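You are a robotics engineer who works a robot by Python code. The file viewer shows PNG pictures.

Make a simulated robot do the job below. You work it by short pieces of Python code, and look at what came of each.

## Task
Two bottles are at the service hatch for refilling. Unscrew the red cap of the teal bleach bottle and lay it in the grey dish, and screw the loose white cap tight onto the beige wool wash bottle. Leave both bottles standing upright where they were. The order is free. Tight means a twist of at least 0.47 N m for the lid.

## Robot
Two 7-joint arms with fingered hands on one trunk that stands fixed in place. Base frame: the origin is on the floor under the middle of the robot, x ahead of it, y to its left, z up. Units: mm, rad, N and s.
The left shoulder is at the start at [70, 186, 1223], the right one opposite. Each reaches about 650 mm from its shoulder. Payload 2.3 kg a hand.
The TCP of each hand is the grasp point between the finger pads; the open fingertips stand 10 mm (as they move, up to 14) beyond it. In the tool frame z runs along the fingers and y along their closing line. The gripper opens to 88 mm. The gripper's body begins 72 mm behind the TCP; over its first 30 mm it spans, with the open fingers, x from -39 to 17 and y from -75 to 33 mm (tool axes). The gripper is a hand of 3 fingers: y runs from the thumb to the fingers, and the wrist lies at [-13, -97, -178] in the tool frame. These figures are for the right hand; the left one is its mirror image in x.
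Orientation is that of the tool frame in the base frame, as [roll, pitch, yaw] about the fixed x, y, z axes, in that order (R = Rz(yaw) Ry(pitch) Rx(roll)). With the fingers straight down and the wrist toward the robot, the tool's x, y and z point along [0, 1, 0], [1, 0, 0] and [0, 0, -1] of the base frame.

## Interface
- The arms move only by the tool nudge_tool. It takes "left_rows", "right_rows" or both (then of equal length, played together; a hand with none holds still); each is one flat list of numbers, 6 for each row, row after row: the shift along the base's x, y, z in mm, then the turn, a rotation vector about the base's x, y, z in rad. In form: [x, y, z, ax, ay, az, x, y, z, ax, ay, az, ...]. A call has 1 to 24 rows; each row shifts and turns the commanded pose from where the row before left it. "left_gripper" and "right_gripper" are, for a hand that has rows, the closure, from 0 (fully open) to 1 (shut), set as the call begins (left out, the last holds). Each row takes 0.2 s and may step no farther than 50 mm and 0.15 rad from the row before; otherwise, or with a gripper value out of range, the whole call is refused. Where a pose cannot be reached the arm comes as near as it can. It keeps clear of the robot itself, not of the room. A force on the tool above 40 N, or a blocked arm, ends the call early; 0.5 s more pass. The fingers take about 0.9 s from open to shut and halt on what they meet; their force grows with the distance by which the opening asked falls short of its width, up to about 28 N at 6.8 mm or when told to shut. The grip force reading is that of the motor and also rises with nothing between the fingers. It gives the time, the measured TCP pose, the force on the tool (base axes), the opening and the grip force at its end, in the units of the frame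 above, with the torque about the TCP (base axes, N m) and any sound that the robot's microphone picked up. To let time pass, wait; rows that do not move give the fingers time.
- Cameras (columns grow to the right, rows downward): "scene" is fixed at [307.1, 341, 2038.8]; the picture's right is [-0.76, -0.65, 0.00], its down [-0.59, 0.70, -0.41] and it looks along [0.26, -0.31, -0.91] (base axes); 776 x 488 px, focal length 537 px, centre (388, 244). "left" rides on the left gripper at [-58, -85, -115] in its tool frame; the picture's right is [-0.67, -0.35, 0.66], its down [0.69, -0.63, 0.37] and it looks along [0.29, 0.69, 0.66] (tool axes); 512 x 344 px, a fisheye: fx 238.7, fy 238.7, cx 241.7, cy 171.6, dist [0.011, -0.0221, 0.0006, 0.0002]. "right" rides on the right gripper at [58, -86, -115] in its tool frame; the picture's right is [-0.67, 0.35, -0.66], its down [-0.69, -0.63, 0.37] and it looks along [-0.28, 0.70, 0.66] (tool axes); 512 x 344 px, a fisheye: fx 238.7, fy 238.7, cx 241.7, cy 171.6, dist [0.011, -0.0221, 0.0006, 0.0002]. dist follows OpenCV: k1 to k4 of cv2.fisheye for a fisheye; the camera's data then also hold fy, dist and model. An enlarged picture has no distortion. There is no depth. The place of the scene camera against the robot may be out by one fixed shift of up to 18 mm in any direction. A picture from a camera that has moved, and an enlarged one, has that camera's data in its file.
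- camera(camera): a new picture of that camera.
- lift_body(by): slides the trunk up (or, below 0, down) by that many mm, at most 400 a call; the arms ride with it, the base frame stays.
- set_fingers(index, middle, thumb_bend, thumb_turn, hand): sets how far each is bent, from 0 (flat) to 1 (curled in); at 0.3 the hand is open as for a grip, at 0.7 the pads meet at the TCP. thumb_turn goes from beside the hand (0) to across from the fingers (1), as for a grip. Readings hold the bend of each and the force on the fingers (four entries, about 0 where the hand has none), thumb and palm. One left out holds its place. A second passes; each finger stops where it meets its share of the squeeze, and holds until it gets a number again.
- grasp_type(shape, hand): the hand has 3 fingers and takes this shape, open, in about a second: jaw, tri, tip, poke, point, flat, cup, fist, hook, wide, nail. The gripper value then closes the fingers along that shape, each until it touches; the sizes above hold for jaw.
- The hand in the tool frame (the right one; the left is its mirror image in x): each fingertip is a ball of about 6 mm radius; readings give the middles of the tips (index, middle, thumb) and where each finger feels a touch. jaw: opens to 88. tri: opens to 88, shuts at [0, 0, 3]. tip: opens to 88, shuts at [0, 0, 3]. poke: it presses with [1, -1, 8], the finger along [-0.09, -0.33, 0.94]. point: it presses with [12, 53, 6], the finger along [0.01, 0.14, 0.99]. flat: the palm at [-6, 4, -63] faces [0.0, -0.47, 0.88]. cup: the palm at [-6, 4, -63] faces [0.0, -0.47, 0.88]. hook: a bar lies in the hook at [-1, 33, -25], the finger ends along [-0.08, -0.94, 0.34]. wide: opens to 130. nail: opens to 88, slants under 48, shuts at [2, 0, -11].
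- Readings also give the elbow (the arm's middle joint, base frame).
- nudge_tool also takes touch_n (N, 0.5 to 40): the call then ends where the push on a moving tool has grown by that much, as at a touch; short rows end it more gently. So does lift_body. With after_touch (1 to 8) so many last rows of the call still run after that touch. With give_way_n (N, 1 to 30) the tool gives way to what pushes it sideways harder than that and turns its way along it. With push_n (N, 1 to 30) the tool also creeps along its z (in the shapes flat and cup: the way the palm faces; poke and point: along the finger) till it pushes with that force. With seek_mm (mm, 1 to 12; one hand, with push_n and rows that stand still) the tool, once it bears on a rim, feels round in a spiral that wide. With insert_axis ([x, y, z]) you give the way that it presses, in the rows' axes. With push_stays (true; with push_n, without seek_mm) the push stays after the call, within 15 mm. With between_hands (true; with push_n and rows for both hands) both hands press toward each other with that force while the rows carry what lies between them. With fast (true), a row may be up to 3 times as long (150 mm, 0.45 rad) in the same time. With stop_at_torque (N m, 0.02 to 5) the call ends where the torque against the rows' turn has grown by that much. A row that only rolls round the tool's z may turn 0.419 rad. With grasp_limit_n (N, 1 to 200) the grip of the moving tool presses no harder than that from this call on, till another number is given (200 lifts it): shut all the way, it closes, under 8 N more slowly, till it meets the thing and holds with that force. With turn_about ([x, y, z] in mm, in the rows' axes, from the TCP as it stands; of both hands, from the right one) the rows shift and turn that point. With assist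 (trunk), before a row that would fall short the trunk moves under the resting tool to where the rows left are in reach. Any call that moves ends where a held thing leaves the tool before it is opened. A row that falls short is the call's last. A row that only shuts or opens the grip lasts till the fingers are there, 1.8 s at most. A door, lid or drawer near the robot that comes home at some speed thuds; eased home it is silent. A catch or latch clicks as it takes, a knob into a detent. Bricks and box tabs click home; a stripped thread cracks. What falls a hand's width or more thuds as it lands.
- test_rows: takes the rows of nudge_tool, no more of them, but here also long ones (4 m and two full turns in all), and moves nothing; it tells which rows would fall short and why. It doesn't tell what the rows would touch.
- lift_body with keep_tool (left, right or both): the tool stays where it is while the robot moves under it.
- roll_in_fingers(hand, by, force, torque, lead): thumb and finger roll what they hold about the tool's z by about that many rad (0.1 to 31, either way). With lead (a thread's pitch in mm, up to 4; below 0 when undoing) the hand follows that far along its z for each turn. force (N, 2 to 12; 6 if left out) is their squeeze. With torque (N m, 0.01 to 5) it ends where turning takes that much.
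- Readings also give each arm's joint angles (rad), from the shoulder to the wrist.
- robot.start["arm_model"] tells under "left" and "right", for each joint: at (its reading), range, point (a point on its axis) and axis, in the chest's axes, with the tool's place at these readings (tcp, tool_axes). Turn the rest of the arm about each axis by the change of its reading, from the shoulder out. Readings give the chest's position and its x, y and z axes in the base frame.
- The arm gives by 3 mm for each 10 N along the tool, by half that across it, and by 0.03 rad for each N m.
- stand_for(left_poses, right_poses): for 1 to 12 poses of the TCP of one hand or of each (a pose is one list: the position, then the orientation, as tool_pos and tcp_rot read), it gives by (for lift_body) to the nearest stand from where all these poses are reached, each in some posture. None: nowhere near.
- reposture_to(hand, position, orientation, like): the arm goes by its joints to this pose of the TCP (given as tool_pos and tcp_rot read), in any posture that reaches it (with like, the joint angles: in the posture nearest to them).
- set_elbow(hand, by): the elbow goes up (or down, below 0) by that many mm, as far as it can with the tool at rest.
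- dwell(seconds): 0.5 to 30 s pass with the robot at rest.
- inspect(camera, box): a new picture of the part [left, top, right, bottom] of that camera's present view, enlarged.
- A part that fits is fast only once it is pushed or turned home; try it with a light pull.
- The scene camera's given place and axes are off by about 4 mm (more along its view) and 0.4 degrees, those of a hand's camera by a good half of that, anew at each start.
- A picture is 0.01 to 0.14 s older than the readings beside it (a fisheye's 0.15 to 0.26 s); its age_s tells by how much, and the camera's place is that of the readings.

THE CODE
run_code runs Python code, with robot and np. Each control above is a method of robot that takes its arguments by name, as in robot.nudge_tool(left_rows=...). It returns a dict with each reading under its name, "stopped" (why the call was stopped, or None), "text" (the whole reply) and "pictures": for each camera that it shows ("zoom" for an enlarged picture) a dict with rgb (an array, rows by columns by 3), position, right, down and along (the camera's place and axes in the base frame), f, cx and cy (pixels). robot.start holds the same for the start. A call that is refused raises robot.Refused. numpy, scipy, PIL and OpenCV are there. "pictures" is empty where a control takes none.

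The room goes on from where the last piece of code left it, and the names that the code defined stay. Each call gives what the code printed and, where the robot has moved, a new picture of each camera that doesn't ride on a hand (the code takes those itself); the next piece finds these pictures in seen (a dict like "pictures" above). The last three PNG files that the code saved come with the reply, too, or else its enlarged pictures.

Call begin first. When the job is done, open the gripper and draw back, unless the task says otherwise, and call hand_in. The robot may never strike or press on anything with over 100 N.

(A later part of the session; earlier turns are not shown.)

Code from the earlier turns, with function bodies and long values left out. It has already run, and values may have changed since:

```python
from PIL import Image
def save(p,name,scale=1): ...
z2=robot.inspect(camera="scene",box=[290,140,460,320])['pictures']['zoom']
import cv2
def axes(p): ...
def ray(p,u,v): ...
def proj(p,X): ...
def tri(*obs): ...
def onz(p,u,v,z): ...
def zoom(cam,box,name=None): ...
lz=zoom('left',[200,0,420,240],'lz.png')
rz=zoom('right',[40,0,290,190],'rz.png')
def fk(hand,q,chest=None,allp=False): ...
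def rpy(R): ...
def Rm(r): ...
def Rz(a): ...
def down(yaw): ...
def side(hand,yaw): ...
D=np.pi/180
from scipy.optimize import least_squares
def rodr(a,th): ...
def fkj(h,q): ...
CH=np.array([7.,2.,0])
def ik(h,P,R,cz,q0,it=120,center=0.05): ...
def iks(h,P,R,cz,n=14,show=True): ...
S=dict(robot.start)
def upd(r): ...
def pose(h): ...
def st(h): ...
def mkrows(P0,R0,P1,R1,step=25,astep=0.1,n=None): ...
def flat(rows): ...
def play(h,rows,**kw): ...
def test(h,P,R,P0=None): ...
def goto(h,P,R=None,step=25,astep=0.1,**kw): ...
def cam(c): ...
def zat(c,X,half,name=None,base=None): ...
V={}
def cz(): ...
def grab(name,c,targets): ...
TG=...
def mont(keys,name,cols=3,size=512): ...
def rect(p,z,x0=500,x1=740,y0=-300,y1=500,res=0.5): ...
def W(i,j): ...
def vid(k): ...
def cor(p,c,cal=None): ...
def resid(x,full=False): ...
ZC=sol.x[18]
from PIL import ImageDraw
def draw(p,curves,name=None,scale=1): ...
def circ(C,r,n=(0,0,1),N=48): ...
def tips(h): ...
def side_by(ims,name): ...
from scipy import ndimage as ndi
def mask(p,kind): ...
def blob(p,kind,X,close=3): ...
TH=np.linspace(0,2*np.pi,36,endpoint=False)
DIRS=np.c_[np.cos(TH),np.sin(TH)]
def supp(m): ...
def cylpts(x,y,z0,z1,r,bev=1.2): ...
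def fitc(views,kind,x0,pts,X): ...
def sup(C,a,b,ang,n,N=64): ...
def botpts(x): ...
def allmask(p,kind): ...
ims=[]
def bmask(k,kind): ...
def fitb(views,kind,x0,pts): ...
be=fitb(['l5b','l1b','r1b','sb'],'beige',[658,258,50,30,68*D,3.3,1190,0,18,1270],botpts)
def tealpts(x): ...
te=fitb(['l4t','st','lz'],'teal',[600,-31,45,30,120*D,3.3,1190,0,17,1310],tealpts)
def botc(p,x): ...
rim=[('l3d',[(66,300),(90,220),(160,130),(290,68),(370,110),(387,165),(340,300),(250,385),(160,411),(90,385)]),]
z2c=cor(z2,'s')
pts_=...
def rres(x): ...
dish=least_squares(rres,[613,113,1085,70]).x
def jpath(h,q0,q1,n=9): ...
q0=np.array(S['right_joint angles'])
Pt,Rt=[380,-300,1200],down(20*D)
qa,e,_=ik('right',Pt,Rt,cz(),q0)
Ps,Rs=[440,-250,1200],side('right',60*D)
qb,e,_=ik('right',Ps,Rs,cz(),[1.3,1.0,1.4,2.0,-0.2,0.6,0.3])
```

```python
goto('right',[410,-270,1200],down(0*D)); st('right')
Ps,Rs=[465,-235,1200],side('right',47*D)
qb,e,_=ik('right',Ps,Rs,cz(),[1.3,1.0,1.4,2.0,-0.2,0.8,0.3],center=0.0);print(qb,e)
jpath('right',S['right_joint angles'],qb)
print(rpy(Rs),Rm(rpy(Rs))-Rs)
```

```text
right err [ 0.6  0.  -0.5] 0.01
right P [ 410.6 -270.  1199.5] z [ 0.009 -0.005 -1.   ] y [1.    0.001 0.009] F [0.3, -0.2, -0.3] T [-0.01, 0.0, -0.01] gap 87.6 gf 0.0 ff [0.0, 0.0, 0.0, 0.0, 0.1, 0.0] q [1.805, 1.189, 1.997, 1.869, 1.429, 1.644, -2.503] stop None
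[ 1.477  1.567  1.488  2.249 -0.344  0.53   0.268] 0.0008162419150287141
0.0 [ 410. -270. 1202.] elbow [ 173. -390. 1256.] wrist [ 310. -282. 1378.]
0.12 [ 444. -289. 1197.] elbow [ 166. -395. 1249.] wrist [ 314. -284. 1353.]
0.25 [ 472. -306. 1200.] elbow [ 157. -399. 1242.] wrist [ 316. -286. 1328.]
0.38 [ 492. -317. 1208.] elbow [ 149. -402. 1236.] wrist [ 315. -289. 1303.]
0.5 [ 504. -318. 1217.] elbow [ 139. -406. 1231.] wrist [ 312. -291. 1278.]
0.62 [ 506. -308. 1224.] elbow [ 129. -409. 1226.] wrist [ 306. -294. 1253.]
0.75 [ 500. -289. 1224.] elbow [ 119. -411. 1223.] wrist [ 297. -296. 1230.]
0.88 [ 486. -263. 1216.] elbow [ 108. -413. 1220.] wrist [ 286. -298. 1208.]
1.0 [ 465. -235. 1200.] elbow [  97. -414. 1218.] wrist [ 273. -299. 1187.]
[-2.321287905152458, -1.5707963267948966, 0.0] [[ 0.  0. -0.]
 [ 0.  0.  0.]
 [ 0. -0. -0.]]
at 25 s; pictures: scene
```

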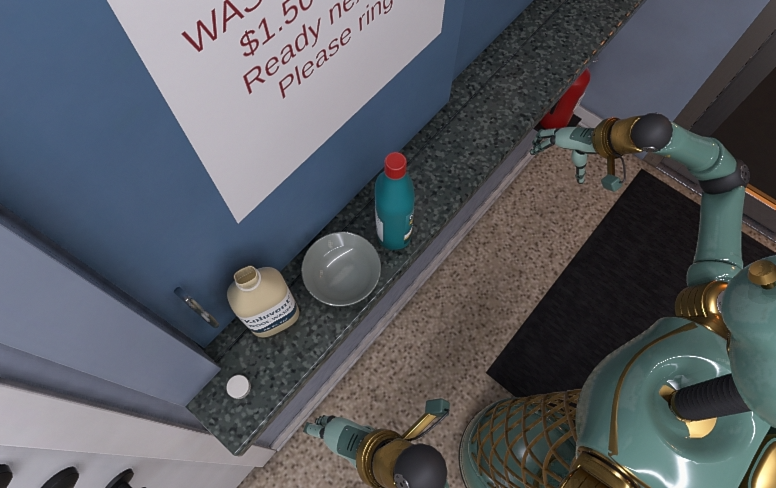

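```python
r=upd(robot.reposture_to(hand='right',position=[465,-235,1200],orientation=rpy(Rs),like=qb.tolist())); st('right')
r=upd(robot.grasp_type(shape='wide',hand='right')); print(r['text'])
TG['t']=([600,-30,1180],110)
grab('r4','right',TG)
p=zat('scene',pose('right')[0]-50*Rs[:,2],60);pc=cor(p,'s')
P,R=pose('right')
cv=[(pc,circ(t,6,t-p['position']),'yellow') for t in tips('right')]+[(pc,sup(P,42.6,33,137*D,2.8),'red'),(pc,[P],'red')]
draw(p,cv,'a.png'); save(V['r4'],'b.png',2)
```

```text
right P [ 465.4 -234.6 1200.6] z [ 0.683  0.731 -0.001] y [ 0.731 -0.683 -0.004] F [0.0, -0.1, 0.6] T [0.0, -0.01, 0.0] gap 87.8 gf 0.0 ff [0.0, 0.0, 0.1, 0.0, 0.0, 0.0] q [1.309, 1.566, 1.646, 2.25, -0.363, 0.536, 0.284] stop None
time: 28.5
left_tool_pos: [379.8, 328.9, 1250.7]
left_tcp_rot: [-3.139, -0.005, 1.92]
left_wrist_force: [0.8, 0.1, 0.1]
left_ft_torque: [0.02, -0.01, 0.01]
left_finger_gap: 87.6
left_grasp_force: 0.0
left_shape: jaw
left_bend: [0.3, 0.3, 0.3, 0.97]
left_finger forces: [0.0, 0.1, 0.0, 0.1, 0.0, 0.0]
left_fingertips: [[-5.0, 49.0, 2.5], [9.5, 49.4, 3.5], [1.0, -50.4, 1.3]]
left_joint angles: [2.737, 1.189, 1.065, 1.759, -1.56, -1.649, 0.791]
left_elbow: [120.2, 391.5, 1317.3]
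right_tool_pos: [465.7, -234.7, 1201.0]
right_tcp_rot: [-2.093, -1.569, -0.228]
right_wrist_force: [1.0, -0.5, 0.7]
right_ft_torque: [-0.01, 0.0, -0.01]
right_finger_gap: 127.0
right_grasp_force: 0.1
right_shape: wide
right_bend: [0.15, 0.16, 0.0, 1.0]
right_finger forces: [0.0, 0.0, 0.0, 0.0, 0.0, 0.0]
right_fingertips: [[5.0, 68.6, -10.3], [-8.7, 70.5, -9.6], [-0.8, -69.6, -12.1]]
right_joint angles: [1.309, 1.566, 1.648, 2.25, -0.361, 0.536, 0.281]
right_elbow: [94.2, -416.3, 1220.9]
trunk travel left (down, up): [-784.0, 56.0]
chest position: [5.0, 0.8, 1226.5]
chest axes: [[1.0, 0.0, -0.0032], [0.0, 1.0, 0.0], [0.0032, 0.0, 1.0]]
at 28 s; pictures: scene, a.png, b.png
```

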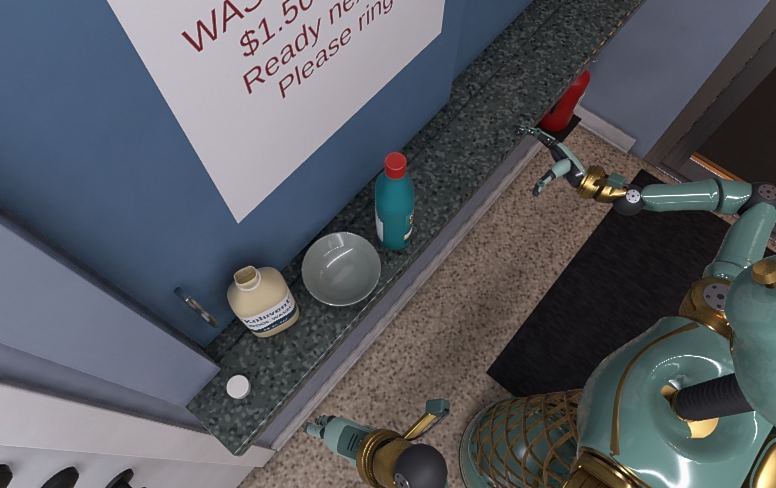

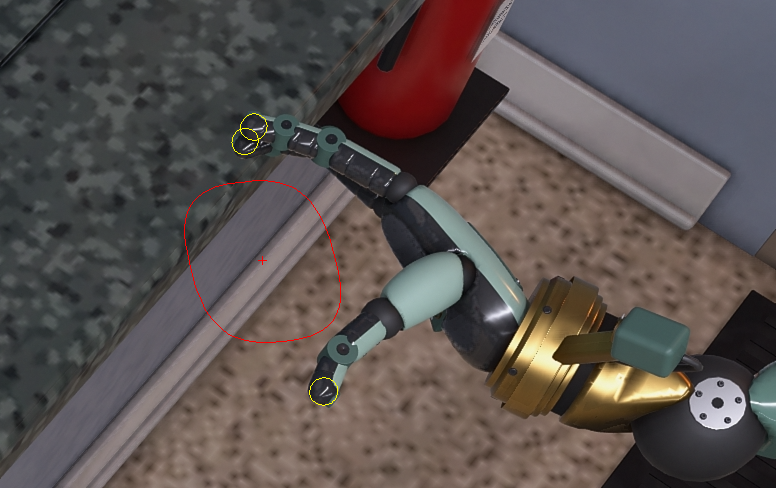

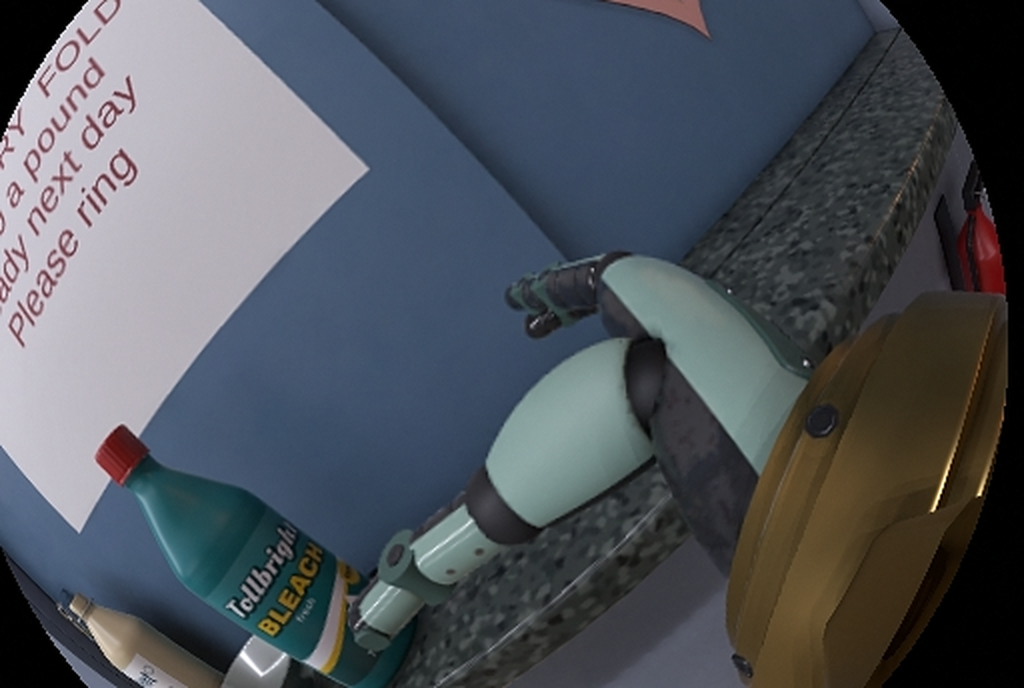

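```python
def grip(h,v,n=1,**kw):
    return upd(robot.nudge_tool(**{h+'_rows':[0.]*6*n,h+'_gripper':float(v)},**kw))
def toolview(h,p,xoff=0,ext=(-90,90,-120,50),res=0.35):
    P,R=pose(h);ys=np.arange(ext[0],ext[1],res);zs=np.arange(ext[3],ext[2],-res)
    Y,Z=np.meshgrid(ys,zs);Pw=P+np.c_[np.full(Y.size,xoff),Y.ravel(),Z.ravel()]@R.T
    uv=proj(p,Pw).astype(np.float32)
    im=Image.fromarray(cv2.remap(np.asarray(p['rgb']),uv[:,0].reshape(Y.shape),uv[:,1].reshape(Y.shape),cv2.INTER_CUBIC))
    return im,lambda y,z:((y-ext[0])/res,(ext[3]-z)/res)
ims=[]
for v,(a,b) in ((0.2,(47.4,33.4)),(0.27,(47.4,33.4)),(0.35,(42.6,31))):
    grip('right',v);print(v,S['right_finger_gap'],S['right_fingertips'],S['right_bend'])
    p=cor(zat('scene',pose('right')[0]-40*Rs[:,2],50),'s')
    im,f=toolview('right',p,5);d=ImageDraw.Draw(im)
    for dz,col in((0,'red'),(-10,'yellow')):
        d.line([f(y,z) for y,z,_ in sup([0,dz,0],a,b,0,3)],fill=col)
    ims.append(im)
side_by(ims,'a.png'); grip('right',0);
```

```text
0.2 106.6 [[4.6, 57.7, -4.0], [-9.1, 58.2, -2.3], [0.3, -57.8, -3.0]] [0.26, 0.25, 0.0, 1.0]
0.27 96.5 [[4.0, 52.4, 0.1], [-9.5, 51.8, 1.6], [0.8, -51.8, 0.0]] [0.29, 0.29, 0.38, 0.97]
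0.35 80.8 [[4.9, 48.4, 3.5], [-9.3, 47.8, 2.6], [0.0, -48.3, 1.7]] [0.32, 0.32, 0.33, 0.97]
at 34 s; pictures: scene, a.png
```

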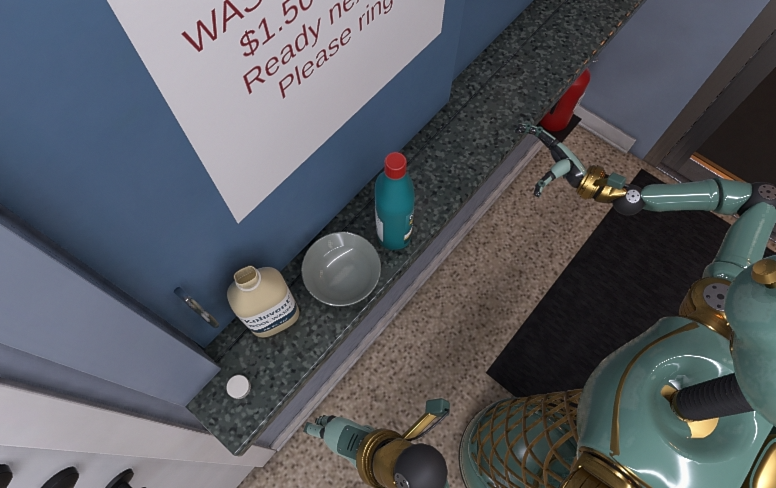

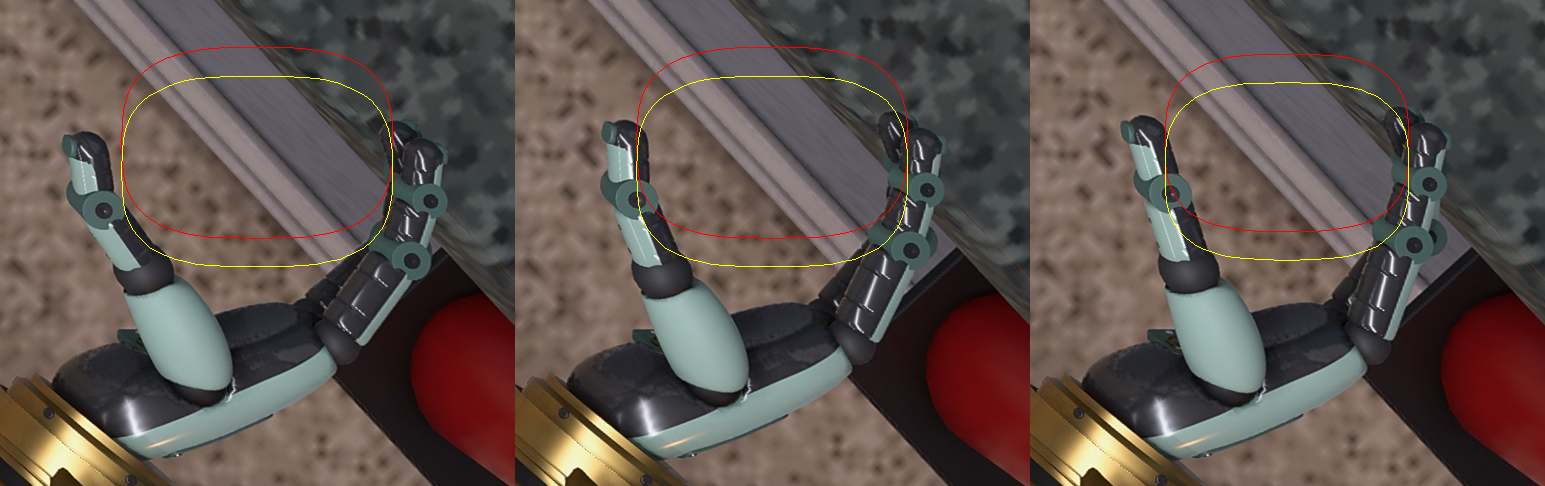

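```python
TB=np.array([600,-30.5,1180.]); Rs=side('right',47*D); zs=Rs[:,2]
print(test('right',TB-80*zs,Rs))
goto('right',TB-110*zs+[15,-15,0],Rs); goto('right',TB-70*zs,Rs); st('right')
grab('r5','right',TG)
p=zat('scene',TB-20*zs,55);pc=cor(p,'s')
cv=[(pc,circ(t,6,t-p['position']),'yellow') for t in tips('right')]+[(pc,sup(TB,42.6,32,137*D,2.8),'red'),(pc,[TB,pose('right')[0]],'red')]
draw(p,cv,'a.png')
p=V['r5t'];pc=cor(p,'r')
draw(p,[(pc,sup(TB,42.6,32,137*D,2.8),'yellow'),(p,sup(TB,42.6,32,137*D,2.8),'red'),(pc,circ([600.4,-31.5,1282],17.5),'yellow'),(pc,circ([600.4,-31.5,1310],17.5),'yellow')],'b.png',1.5);
```

```text
every row is in reach
right fingertips at the last pose, as now bent (base frame): [[588.0, -147.0, 1184.0], [589.0, -146.0, 1170.0], [484.0, -51.0, 1179.0]]
right err [-1.4  3.1 -0.2] 0.006
right err [ 1.  -2.2 -1.2] 0.009
right P [ 553.3  -83.9 1178.8] z [0.682 0.731 0.006] y [ 0.731 -0.682  0.007] F [0.5, -0.6, -0.7] T [0.01, 0.01, -0.01] gap 129.6 gf 0.0 ff [0.0, 0.0, 0.0, 0.0, 0.0, 0.0] q [1.339, 0.773, 1.606, 1.894, -0.262, 0.953, 0.087] stop None
at 37 s; pictures: scene, a.png, b.png
```

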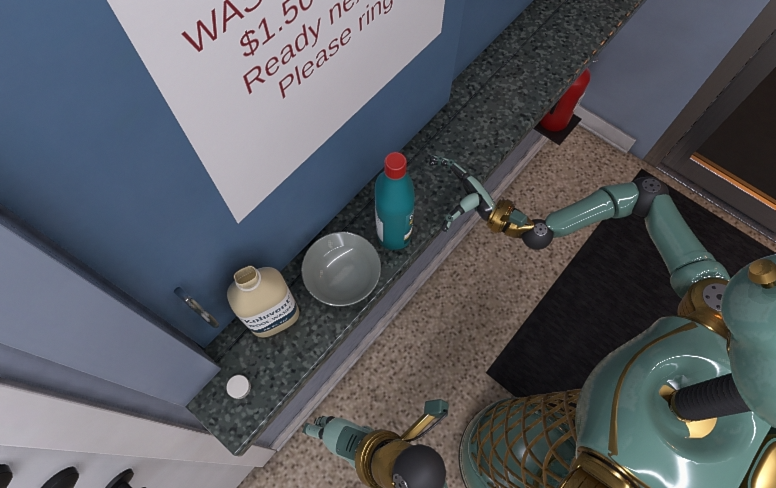

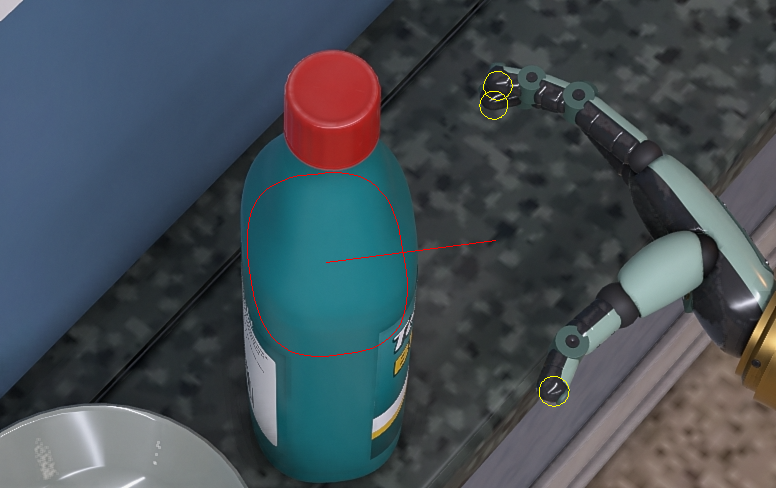

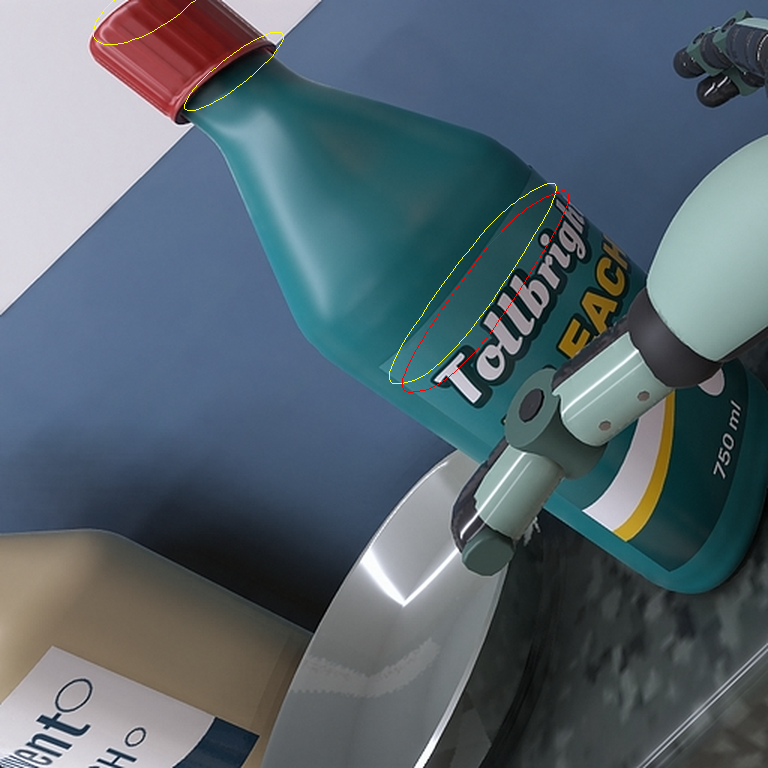

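```python
goto('right',TB-3*zs,Rs,step=8); st('right')
grip('right',0.17); st('right')
def handview(h,name,C=None,ab=None,ang=None):
    P,R=pose(h)
    p=zat('scene',P-20*R[:,2]+[0,0,30],50);pc=cor(p,'s')
    cv=[(pc,circ(t,6,t-p['position']),'yellow') for t in tips(h)]+[(pc,[P],'red')]
    if C is not None: cv+=[(pc,sup(C,ab[0],ab[1],ang,2.8),'red')]
    draw(p,cv,name); return p
handview('right','a.png',TB,(42.6,32),137*D)
save(cam('right'),'b.png',1.5)
```

```text
right err [-0.3 -1.4  1.6] 0.005
right P [ 597.7  -34.1 1181.6] z [ 0.682  0.732 -0.005] y [ 0.732 -0.682 -0.   ] F [-0.2, 0.5, 0.3] T [-0.03, 0.04, 0.01] gap 129.6 gf 0.1 ff [0.0, 0.0, 0.0, 0.1, 0.0, 0.0] q [1.384, 0.49, 1.593, 1.559, -0.218, 0.897, 0.084] stop None
right P [ 598.   -34.4 1181.3] z [ 0.682  0.732 -0.005] y [ 0.732 -0.682 -0.   ] F [-0.1, -0.5, -0.9] T [0.01, 0.0, 0.03] gap 107.8 gf 0.1 ff [0.0, 0.1, 0.1, 0.0, 0.0, 0.1] q [1.384, 0.49, 1.593, 1.557, -0.22, 0.895, 0.086] stop None
at 41 s; pictures: scene, a.png, b.png
```

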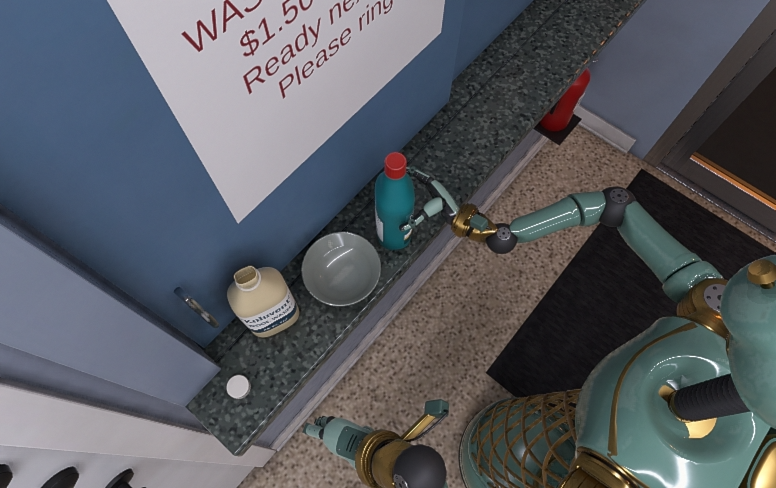

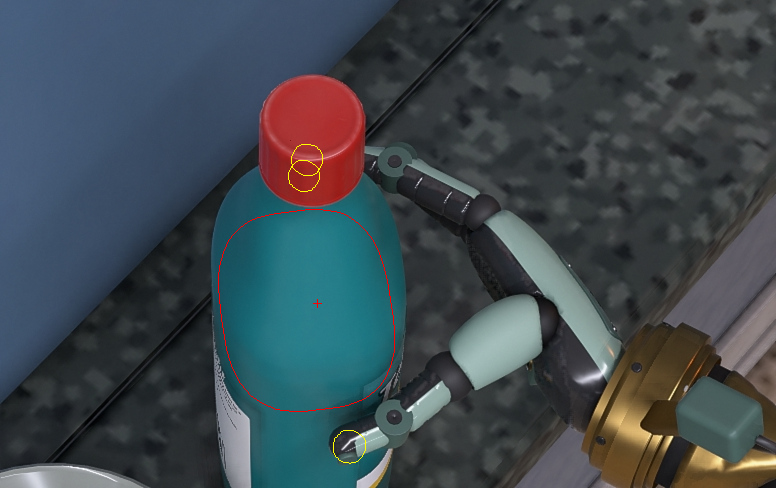

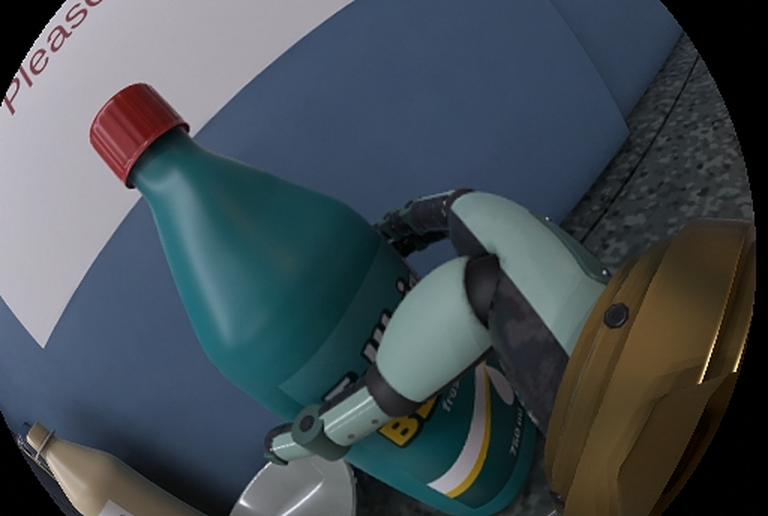

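```python
V['r6']=cam('right'); V['r6r']=zat('right',[600.4,-31.5,1296],50,None,V['r6'])
def capscene(X,kind='red'):
    p=zat('scene',X,28);pc=cor(p,'s');return p,pc
r=grip('right',1.0,n=1,grasp_limit_n=5); print(r['text'])
handview('right','a.png',TB,(42.6,32),137*D)
save(cam('right'),'b.png',1.5)
```

```text
time: 42.9
left_tool_pos: [380.0, 328.8, 1250.6]
left_tcp_rot: [-3.139, -0.005, 1.92]
left_wrist_force: [0.0, 0.3, 1.0]
left_mean force: [-0.03, -0.06, -0.04]
left_ft_torque: [0.0, 0.0, 0.02]
left_finger_gap: 87.6
left_grasp_force: 0.1
left_shape: jaw
left_bend: [0.3, 0.3, 0.3, 0.97]
left_finger forces: [0.0, 0.0, 0.0, 0.0, 0.1, 0.0]
left_fingertips: [[-5.0, 49.0, 2.5], [9.5, 49.4, 3.5], [1.0, -50.4, 1.3]]
left_joint angles: [2.74, 1.189, 1.066, 1.765, -1.559, -1.653, 0.796]
left_elbow: [120.5, 390.1, 1320.7]
right_tool_pos: [597.1, -33.0, 1181.1]
right_tcp_rot: [-3.095, -1.566, 0.774]
right_wrist_force: [-0.6, 0.8, 0.8]
right_mean force: [-0.7, 0.33, 0.11]
right_ft_torque: [0.01, 0.02, 0.04]
right_finger_gap: 83.9
right_grasp_force: 5.4
right_shape: wide
right_bend: [0.33, 0.32, 0.25, 0.97]
right_finger forces: [3.2, 1.7, 0.1, 0.1, 6.0, 0.0]
right_fingertips: [[4.5, 47.8, 2.4], [-9.1, 48.4, 3.4], [-0.3, -51.3, 0.2]]
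right_touch: [[6.1, 39.8, -13.9], [-9.6, 42.5, 4.2], [1.3, -40.9, -12.9]]
right_joint angles: [1.382, 0.492, 1.593, 1.553, -0.22, 0.892, 0.087]
right_elbow: [279.4, -273.2, 1186.6]
right joints allow a turn about the tool's z of: [2.094, -1.571]
trunk travel left (down, up): [-784.0, 56.0]
chest position: [4.6, 3.2, 1226.0]
chest axes: [[1.0, 0.0001, -0.0038], [-0.0001, 1.0, -0.0022], [0.0038, 0.0022, 1.0]]
at 43 s; pictures: scene, a.png, b.png
```

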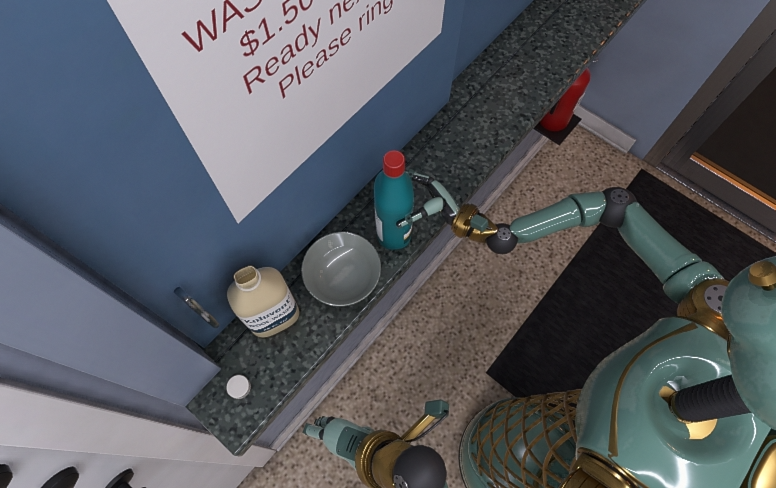

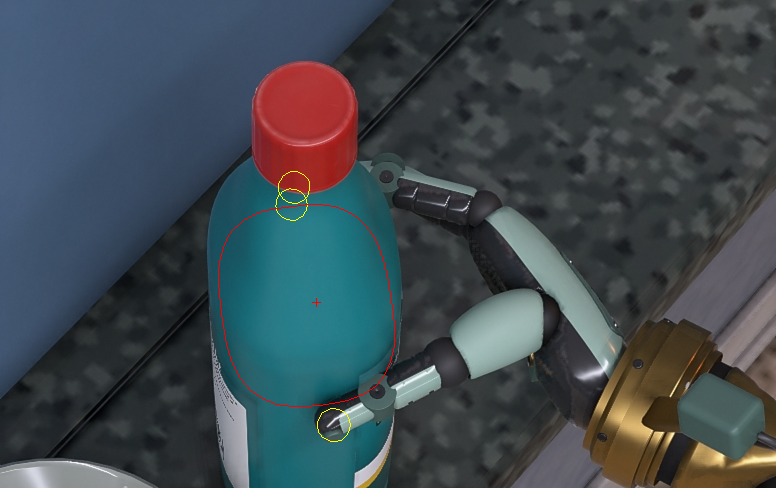

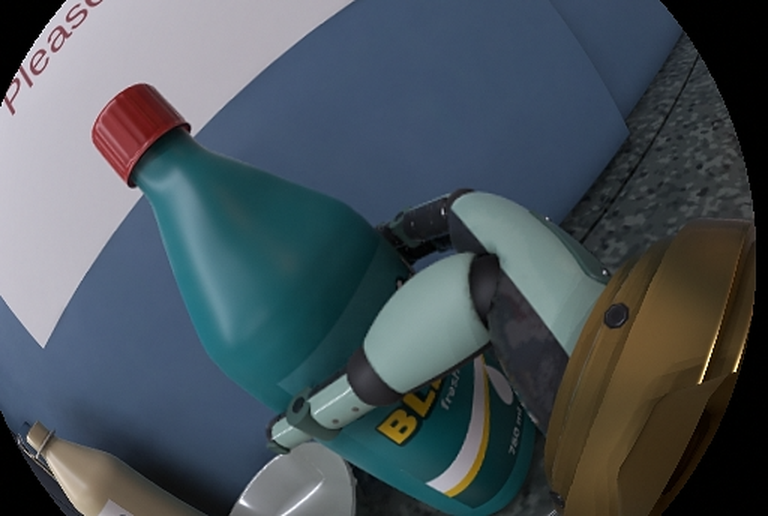

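```python
def fit_scene_cyl(X,kind,r,h,z1,bev=2,half=22):
    p=zat('scene',X,half);pc=cor(p,'s');s=supp(blob(p,kind,X))
    f=lambda x:((proj(pc,cylpts(x[0],x[1],z1-h,z1,r,bev))@DIRS.T).max(0)-s)*np.linalg.norm(np.array(X)-p['position'])/p['f']
    so=least_squares(f,X[:2],loss='soft_l1');return so.x,np.sqrt((so.fun**2).mean())
def gi(h): print(h,'gap',S[h+'_finger_gap'],'gf',S[h+'_grasp_force'],'ff',S[h+'_finger forces'],'touch',S.get(h+'_touch'),'meanF',S.get(h+'_mean force'),'T',S[h+'_ft_torque'],S['stopped'])
print(fit_scene_cyl([600,-31,1296],'red',17.5,28.3,1310.4))
for f in (12,20,200):
    r=grip('right',1.0,n=3,grasp_limit_n=f); gi('right'); print(fit_scene_cyl([600,-31,1296],'red',17.5,28.3,1310.4))
print(r['text'])
handview('right','a.png',TB,(42.6,32),137*D);
```

```text
(array([603.634, -33.275]), np.float64(0.20645161006003093))
right gap 79.0 gf 12.4 ff [7.2, 3.3, 0.1, 0.0, 12.0, 0.1] touch [[6.2, 38.2, -13.4], [-9.2, 41.9, 4.3], [0.3, -41.7, -11.1]] meanF [-1.39, 0.22, 0.67] T [-0.02, 0.05, 0.0] None
(array([602.704, -31.318]), np.float64(0.18308902679447178))
right gap 85.7 gf 20.0 ff [13.9, 5.4, 0.0, 0.0, 21.0, 0.1] touch [[6.2, 37.8, -11.4], [-8.8, 42.1, 4.3], [-0.1, -41.9, -11.0]] meanF [-1.32, -0.12, 0.77] T [0.05, 0.03, -0.03] None
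(array([603.608, -30.552]), np.float64(0.18251639291033933))
right gap 79.9 gf 27.8 ff [19.4, 8.2, 0.1, 0.0, 29.5, 0.0] touch [[6.0, 38.5, -12.4], [-9.1, 42.3, 5.2], [0.0, -42.4, -11.3]] meanF [-1.75, -0.59, 1.3] T [0.01, 0.03, -0.01] None
(array([604.013, -30.618]), np.float64(0.1907549218243627))
time: 46.0
left_tool_pos: [380.1, 328.3, 1250.7]
left_tcp_rot: [-3.139, -0.005, 1.92]
left_wrist_force: [-0.5, 1.0, 0.1]
left_mean force: [0.05, 0.1, 0.0]
left_ft_torque: [-0.04, 0.0, 0.05]
left_finger_gap: 87.6
left_grasp_force: 0.1
left_shape: jaw
left_bend: [0.3, 0.3, 0.3, 0.97]
left_finger forces: [0.0, 0.1, 0.0, 0.1, 0.0, 0.1]
left_fingertips: [[-5.0, 49.0, 2.5], [9.5, 49.4, 3.5], [1.0, -50.4, 1.3]]
left_joint angles: [2.738, 1.189, 1.065, 1.763, -1.559, -1.651, 0.794]
left_elbow: [120.0, 391.3, 1313.7]
right_tool_pos: [596.0, -35.5, 1180.4]
right_tcp_rot: [2.889, -1.567, 1.072]
right_wrist_force: [-2.0, -0.4, 0.1]
right_mean force: [-1.75, -0.59, 1.3]
right_ft_torque: [0.01, 0.03, -0.01]
right_finger_gap: 79.9
right_grasp_force: 27.8
right_shape: wide
right_bend: [0.33, 0.34, 0.34, 0.98]
right_finger forces: [19.4, 8.2, 0.1, 0.0, 29.5, 0.0]
right_fingertips: [[4.7, 46.4, 3.3], [-8.2, 44.7, 3.6], [-1.6, -48.3, 2.2]]
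right_touch: [[6.0, 38.5, -12.4], [-9.1, 42.3, 5.2], [0.0, -42.4, -11.3]]
right_joint angles: [1.384, 0.49, 1.593, 1.552, -0.22, 0.892, 0.086]
right_elbow: [281.6, -272.6, 1183.6]
right joints allow a turn about the tool's z of: [2.094, -1.571]
trunk travel left (down, up): [-784.0, 56.0]
chest position: [4.9, 2.2, 1225.5]
chest axes: [[1.0, 0.0, -0.0034], [0.0, 1.0, -0.0015], [0.0034, 0.0015, 1.0]]
at 46 s; pictures: scene, a.png
```

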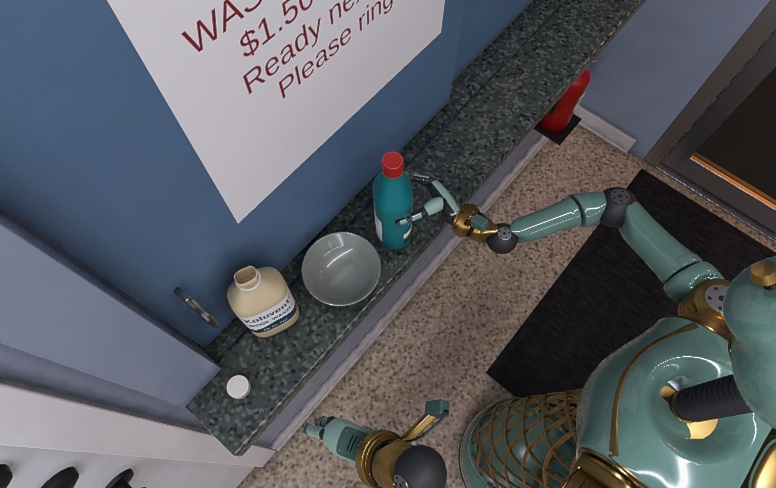

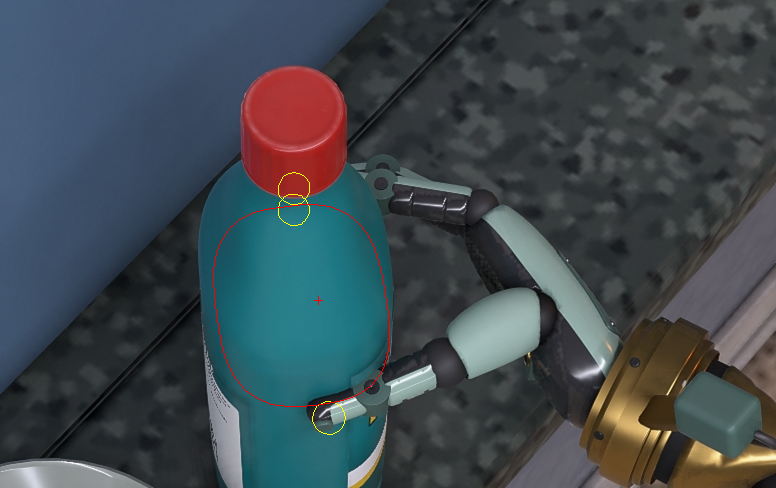

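```python
TEAL_GRASP=pose('right')
play('right',[[0,0,2.5,0,0,0]]*4+[[0]*6]*3); gi('right'); st('right')
upd(robot.dwell(seconds=2)); gi('right')
print(fit_scene_cyl([600,-31,1306],'red',17.5,28.3,1310.4+pose('right')[0][2]-TEAL_GRASP[0][2]))
save(cam('right'),'b.png',1.5)
handview('right','a.png');
```

```text
right gap 80.0 gf 27.9 ff [19.7, 9.9, 0.0, 0.0, 31.2, 0.0] touch [[5.5, 38.3, -11.8], [-10.4, 42.3, 3.9], [-0.7, -41.6, -10.3]] meanF [-0.06, -0.2, -6.74] T [-0.03, 0.01, 0.01] None
right P [ 598.8  -34.  1188.2] z [ 0.683  0.731 -0.004] y [ 0.731 -0.683  0.   ] F [0.1, -0.5, -5.6] T [-0.03, 0.01, 0.01] gap 80.0 gf 27.9 ff [19.7, 9.9, 0.0, 0.0, 31.2, 0.0] q [1.412, 0.499, 1.595, 1.576, -0.183, 0.904, 0.065] stop None
right gap 80.1 gf 28.2 ff [19.9, 8.7, 0.0, 0.1, 30.2, 0.0] touch [[5.2, 38.7, -12.6], [-10.8, 42.4, 6.1], [-0.3, -42.2, -10.6]] meanF [-0.05, 0.07, -6.23] T [-0.04, 0.0, 0.02] None
(array([610.865, -24.109]), np.float64(0.46449095949141245))
at 50 s; pictures: scene, b.png, a.png
```

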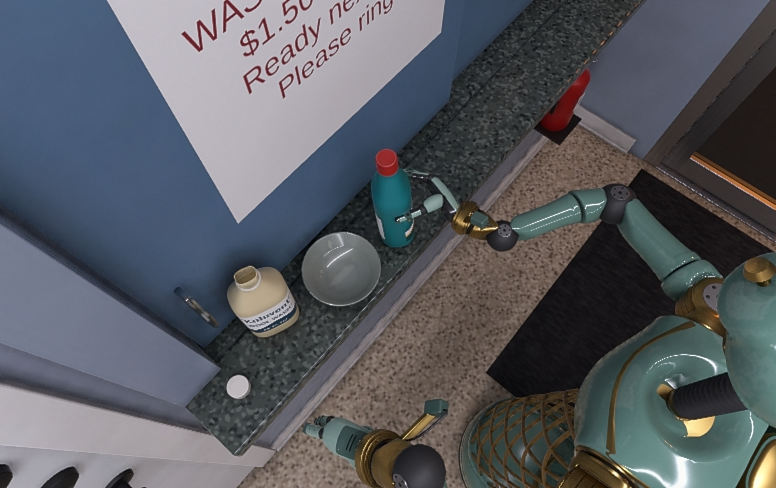

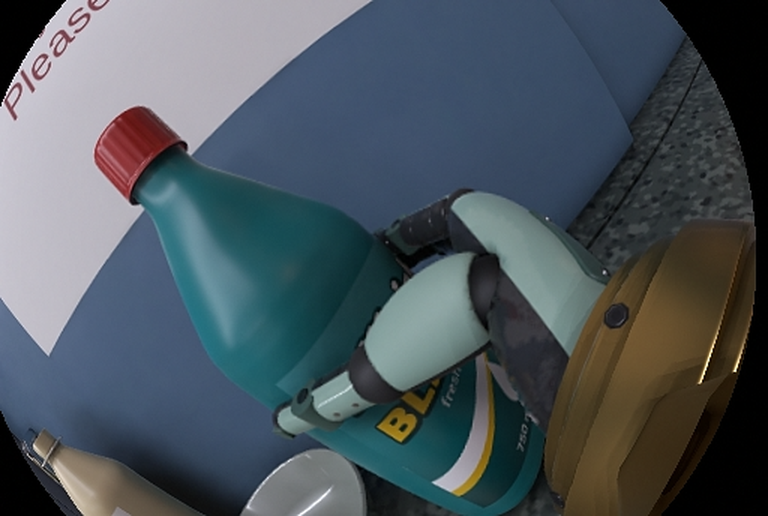

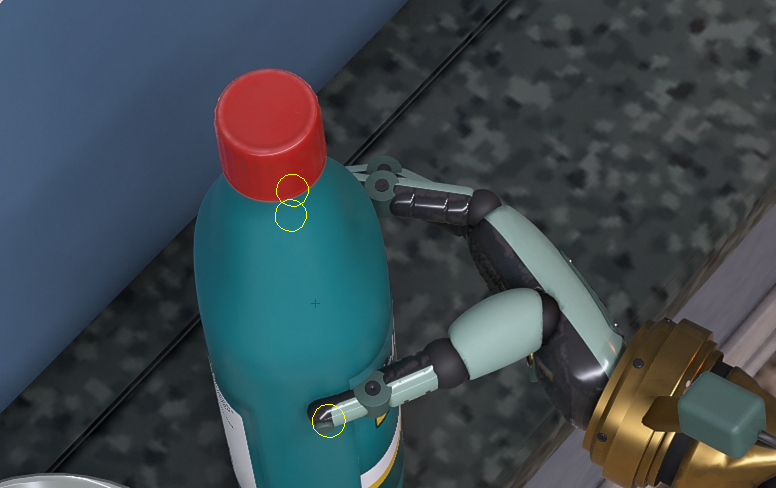

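```python
for i in range(3):
    upd(robot.dwell(seconds=4)); gi('right')
    print(pose('right')[0],fit_scene_cyl([610,-24,1306],'red',17.5,28.3,1310.4+pose('right')[0][2]-TEAL_GRASP[0][2]))
```

```text
right gap 80.1 gf 27.8 ff [19.1, 8.9, 0.0, 0.0, 29.5, 0.0] touch [[4.7, 38.0, -11.1], [-10.3, 41.5, 4.7], [-1.0, -42.1, -11.1]] meanF [0.03, 0.0, -6.48] T [-0.02, 0.03, 0.0] None
[ 598.5  -34.3 1188.3] (array([609.09 , -22.324]), np.float64(0.46718867265099623))
right gap 78.5 gf 27.8 ff [17.1, 9.9, 0.0, 0.0, 28.4, 0.1] touch [[5.1, 38.4, -11.3], [-11.1, 41.2, 5.2], [0.3, -42.4, -10.7]] meanF [0.05, 0.11, -6.43] T [-0.01, 0.01, 0.01] None
[ 598.5  -34.3 1188.3] (array([609.235, -23.245]), np.float64(0.4492785868242583))
right gap 80.4 gf 28.2 ff [15.6, 9.5, 0.0, 0.0, 26.4, 0.0] touch [[4.4, 39.5, 4.5], [-11.1, 40.9, 5.7], [-0.2, -43.2, -11.9]] meanF [-0.07, 0.03, -6.54] T [-0.02, 0.01, -0.01] None
[ 598.5  -34.3 1188.3] (array([609.065, -24.277]), np.float64(0.3791155768010776))
at 62 s; pictures: scene, 186_zoom.png, 188_zoom.png, 190_zoom.png
```

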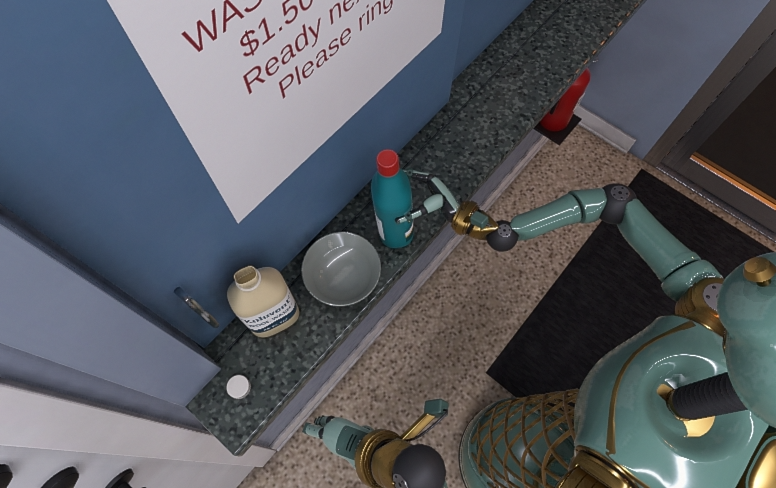

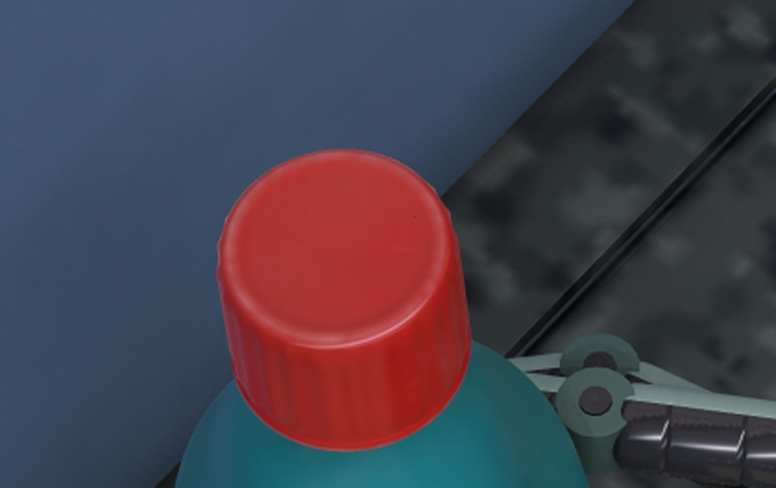

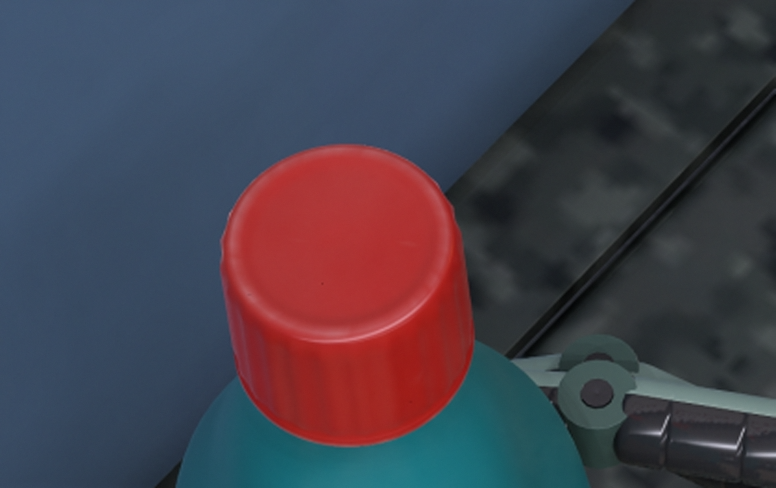

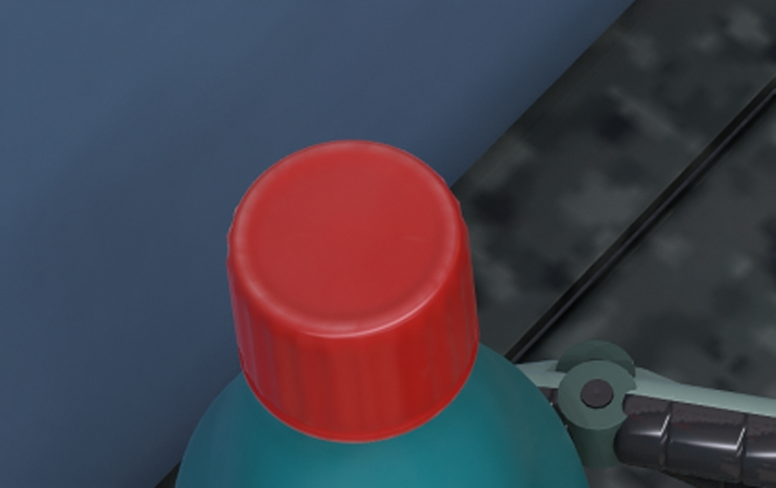

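```python
CAPR=np.array([600.4,-31.5,1298])
q=np.array([1.6,0.6,1.5,1.3,0,0.8,0.0])
for yaw in (-50,-40,-30,-20,-10,0):
    q,e,pts=ik('left',CAPR,side('left',yaw*D),cz(),q,center=0.0);print(yaw,q,round(e,1),pts[3].round(),pts[5].round())
q=np.array([1.6,0.6,1.5,1.3,0,0.8,0.0])
for yaw in (-50,-60,-70,-80,-90):
    q,e,pts=ik('left',CAPR,side('left',yaw*D),cz(),q,center=0.0);print(yaw,q,round(e,1),pts[3].round(),pts[5].round())
Pl,Rl=[470,230,1320],side('left',-45*D)
ql,e,_=ik('left',Pl,Rl,cz(),[1.6,1.3,1.5,2.2,0,0.6,0.0],center=0.0);print(ql,e)
jpath('left',S['left_joint angles'],ql)
```

```text
-50 [ 1.741  0.248  1.569  1.349  0.218  0.882 -0.097] 0.0 [ 297.  220. 1266.] [ 412.   42. 1285.]
-40 [ 1.75   0.133  1.563  1.301  0.201  1.121 -0.069] 0.0 [ 299.  194. 1268.] [ 402.    9. 1285.]
-30 [ 1.759 -0.014  1.553  1.167  0.199  1.307 -0.057] 0.0 [ 298.  160. 1269.] [ 398.  -27. 1285.]
-20 [ 1.762 -0.199  1.542  0.923  0.202  1.422 -0.061] 0.0 [ 289.  118. 1268.] [ 400.  -62. 1285.]
-10 [ 1.746 -0.401  1.556  0.425  0.174  1.394 -0.103] 68.5 [ 272.   76. 1262.] [ 430.  -64. 1289.]
0 [ 1.741 -0.401  1.546  0.425  0.158  1.602 -0.089] 110.7 [ 272.   76. 1261.] [ 430.  -64. 1286.]
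-50 [ 1.741  0.248  1.569  1.349  0.218  0.882 -0.097] 0.0 [ 297.  220. 1266.] [ 412.   42. 1285.]
-60 [ 1.737  0.327  1.564  1.318  0.268  0.6   -0.15 ] 0.0 [ 294.  238. 1264.] [ 428.   74. 1285.]
-70 [ 1.765  0.357  1.495  1.203  0.39   0.275 -0.222] 0.0 [ 292.  245. 1269.] [ 449.  102. 1285.]
-80 [ 1.851  0.307  1.269  0.987  0.554 -0.118 -0.213] 0.0 [ 291.  235. 1283.] [ 474.  127. 1285.]
-90 [ 1.835  0.138  1.05   0.551  0.566 -0.586 -0.023] 0.0 [ 298.  198. 1276.] [ 503.  146. 1285.]
[ 1.956  1.471  1.561  2.205  0.618  0.682 -0.447] 4.5136822968893814e-05
0.0 [ 376.  328. 1254.] elbow [ 123.  392. 1317.] wrist [ 280.  305. 1431.]
0.12 [ 386.  246. 1246.] elbow [ 127.  395. 1307.] wrist [ 285.  302. 1413.]
0.25 [ 379.  174. 1264.] elbow [ 130.  398. 1296.] wrist [ 289.  299. 1396.]
0.38 [ 369.  125. 1304.] elbow [ 131.  401. 1286.] wrist [ 291.  296. 1379.]
0.5 [ 369.  108. 1353.] elbow [ 131.  403. 1276.] wrist [ 291.  294. 1363.]
0.62 [ 386.  120. 1392.] elbow [ 129.  406. 1267.] wrist [ 289.  292. 1348.]
0.75 [ 416.  152. 1404.] elbow [ 126.  408. 1258.] wrist [ 286.  291. 1333.]
0.88 [ 450.  193. 1380.] elbow [ 121.  410. 1250.] wrist [ 281.  289. 1320.]
1.0 [ 470.  230. 1320.] elbow [ 116.  412. 1244.] wrist [ 276.  287. 1307.]
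at 62 s; pictures: none, as the robot has not moved
```

```python
r=upd(robot.reposture_to(hand='left',position=Pl,orientation=rpy(Rl),like=ql.tolist())); st('left')
grab('l6','left',TG)
goto('left',[490,130,1260],side('left',-55*D)); st('left')
grab('l7','left',TG)
V['s7t']=zat('scene',[600,-30,1180],70)
mont(['l6','l7'],'a.png',2); mont(['l6t','l7t','s7t'],'b.png') if False else side_by([Image.fromarray(V[k]['rgb']) for k in ('l6t','l7t','s7t') if k in V],'b.png')
```

```text
left P [ 470.6  230.7 1320.2] z [ 0.707 -0.707  0.001] y [ 0.707  0.707 -0.003] F [-0.3, 0.6, 0.3] T [0.0, 0.0, 0.0] gap 87.9 gf 0.1 ff [0.0, 0.0, 0.0, 0.0, 0.0, 0.0] q [2.896, -0.101, -0.585, 2.227, 2.382, -1.133, -0.901] stop None
left err [ 1.6 -0.2 -0.2] 0.004
left P [ 491.6  129.8 1259.8] z [ 0.57  -0.821  0.001] y [0.821 0.57  0.002] F [0.3, 0.9, 0.1] T [0.0, 0.0, -0.03] gap 87.9 gf 0.0 ff [0.1, 0.0, 0.1, 0.0, 0.1, 0.1] q [2.677, -0.15, -0.267, 2.238, 2.641, -1.269, -1.126] stop None
at 69 s; pictures: scene, a.png, b.png
```

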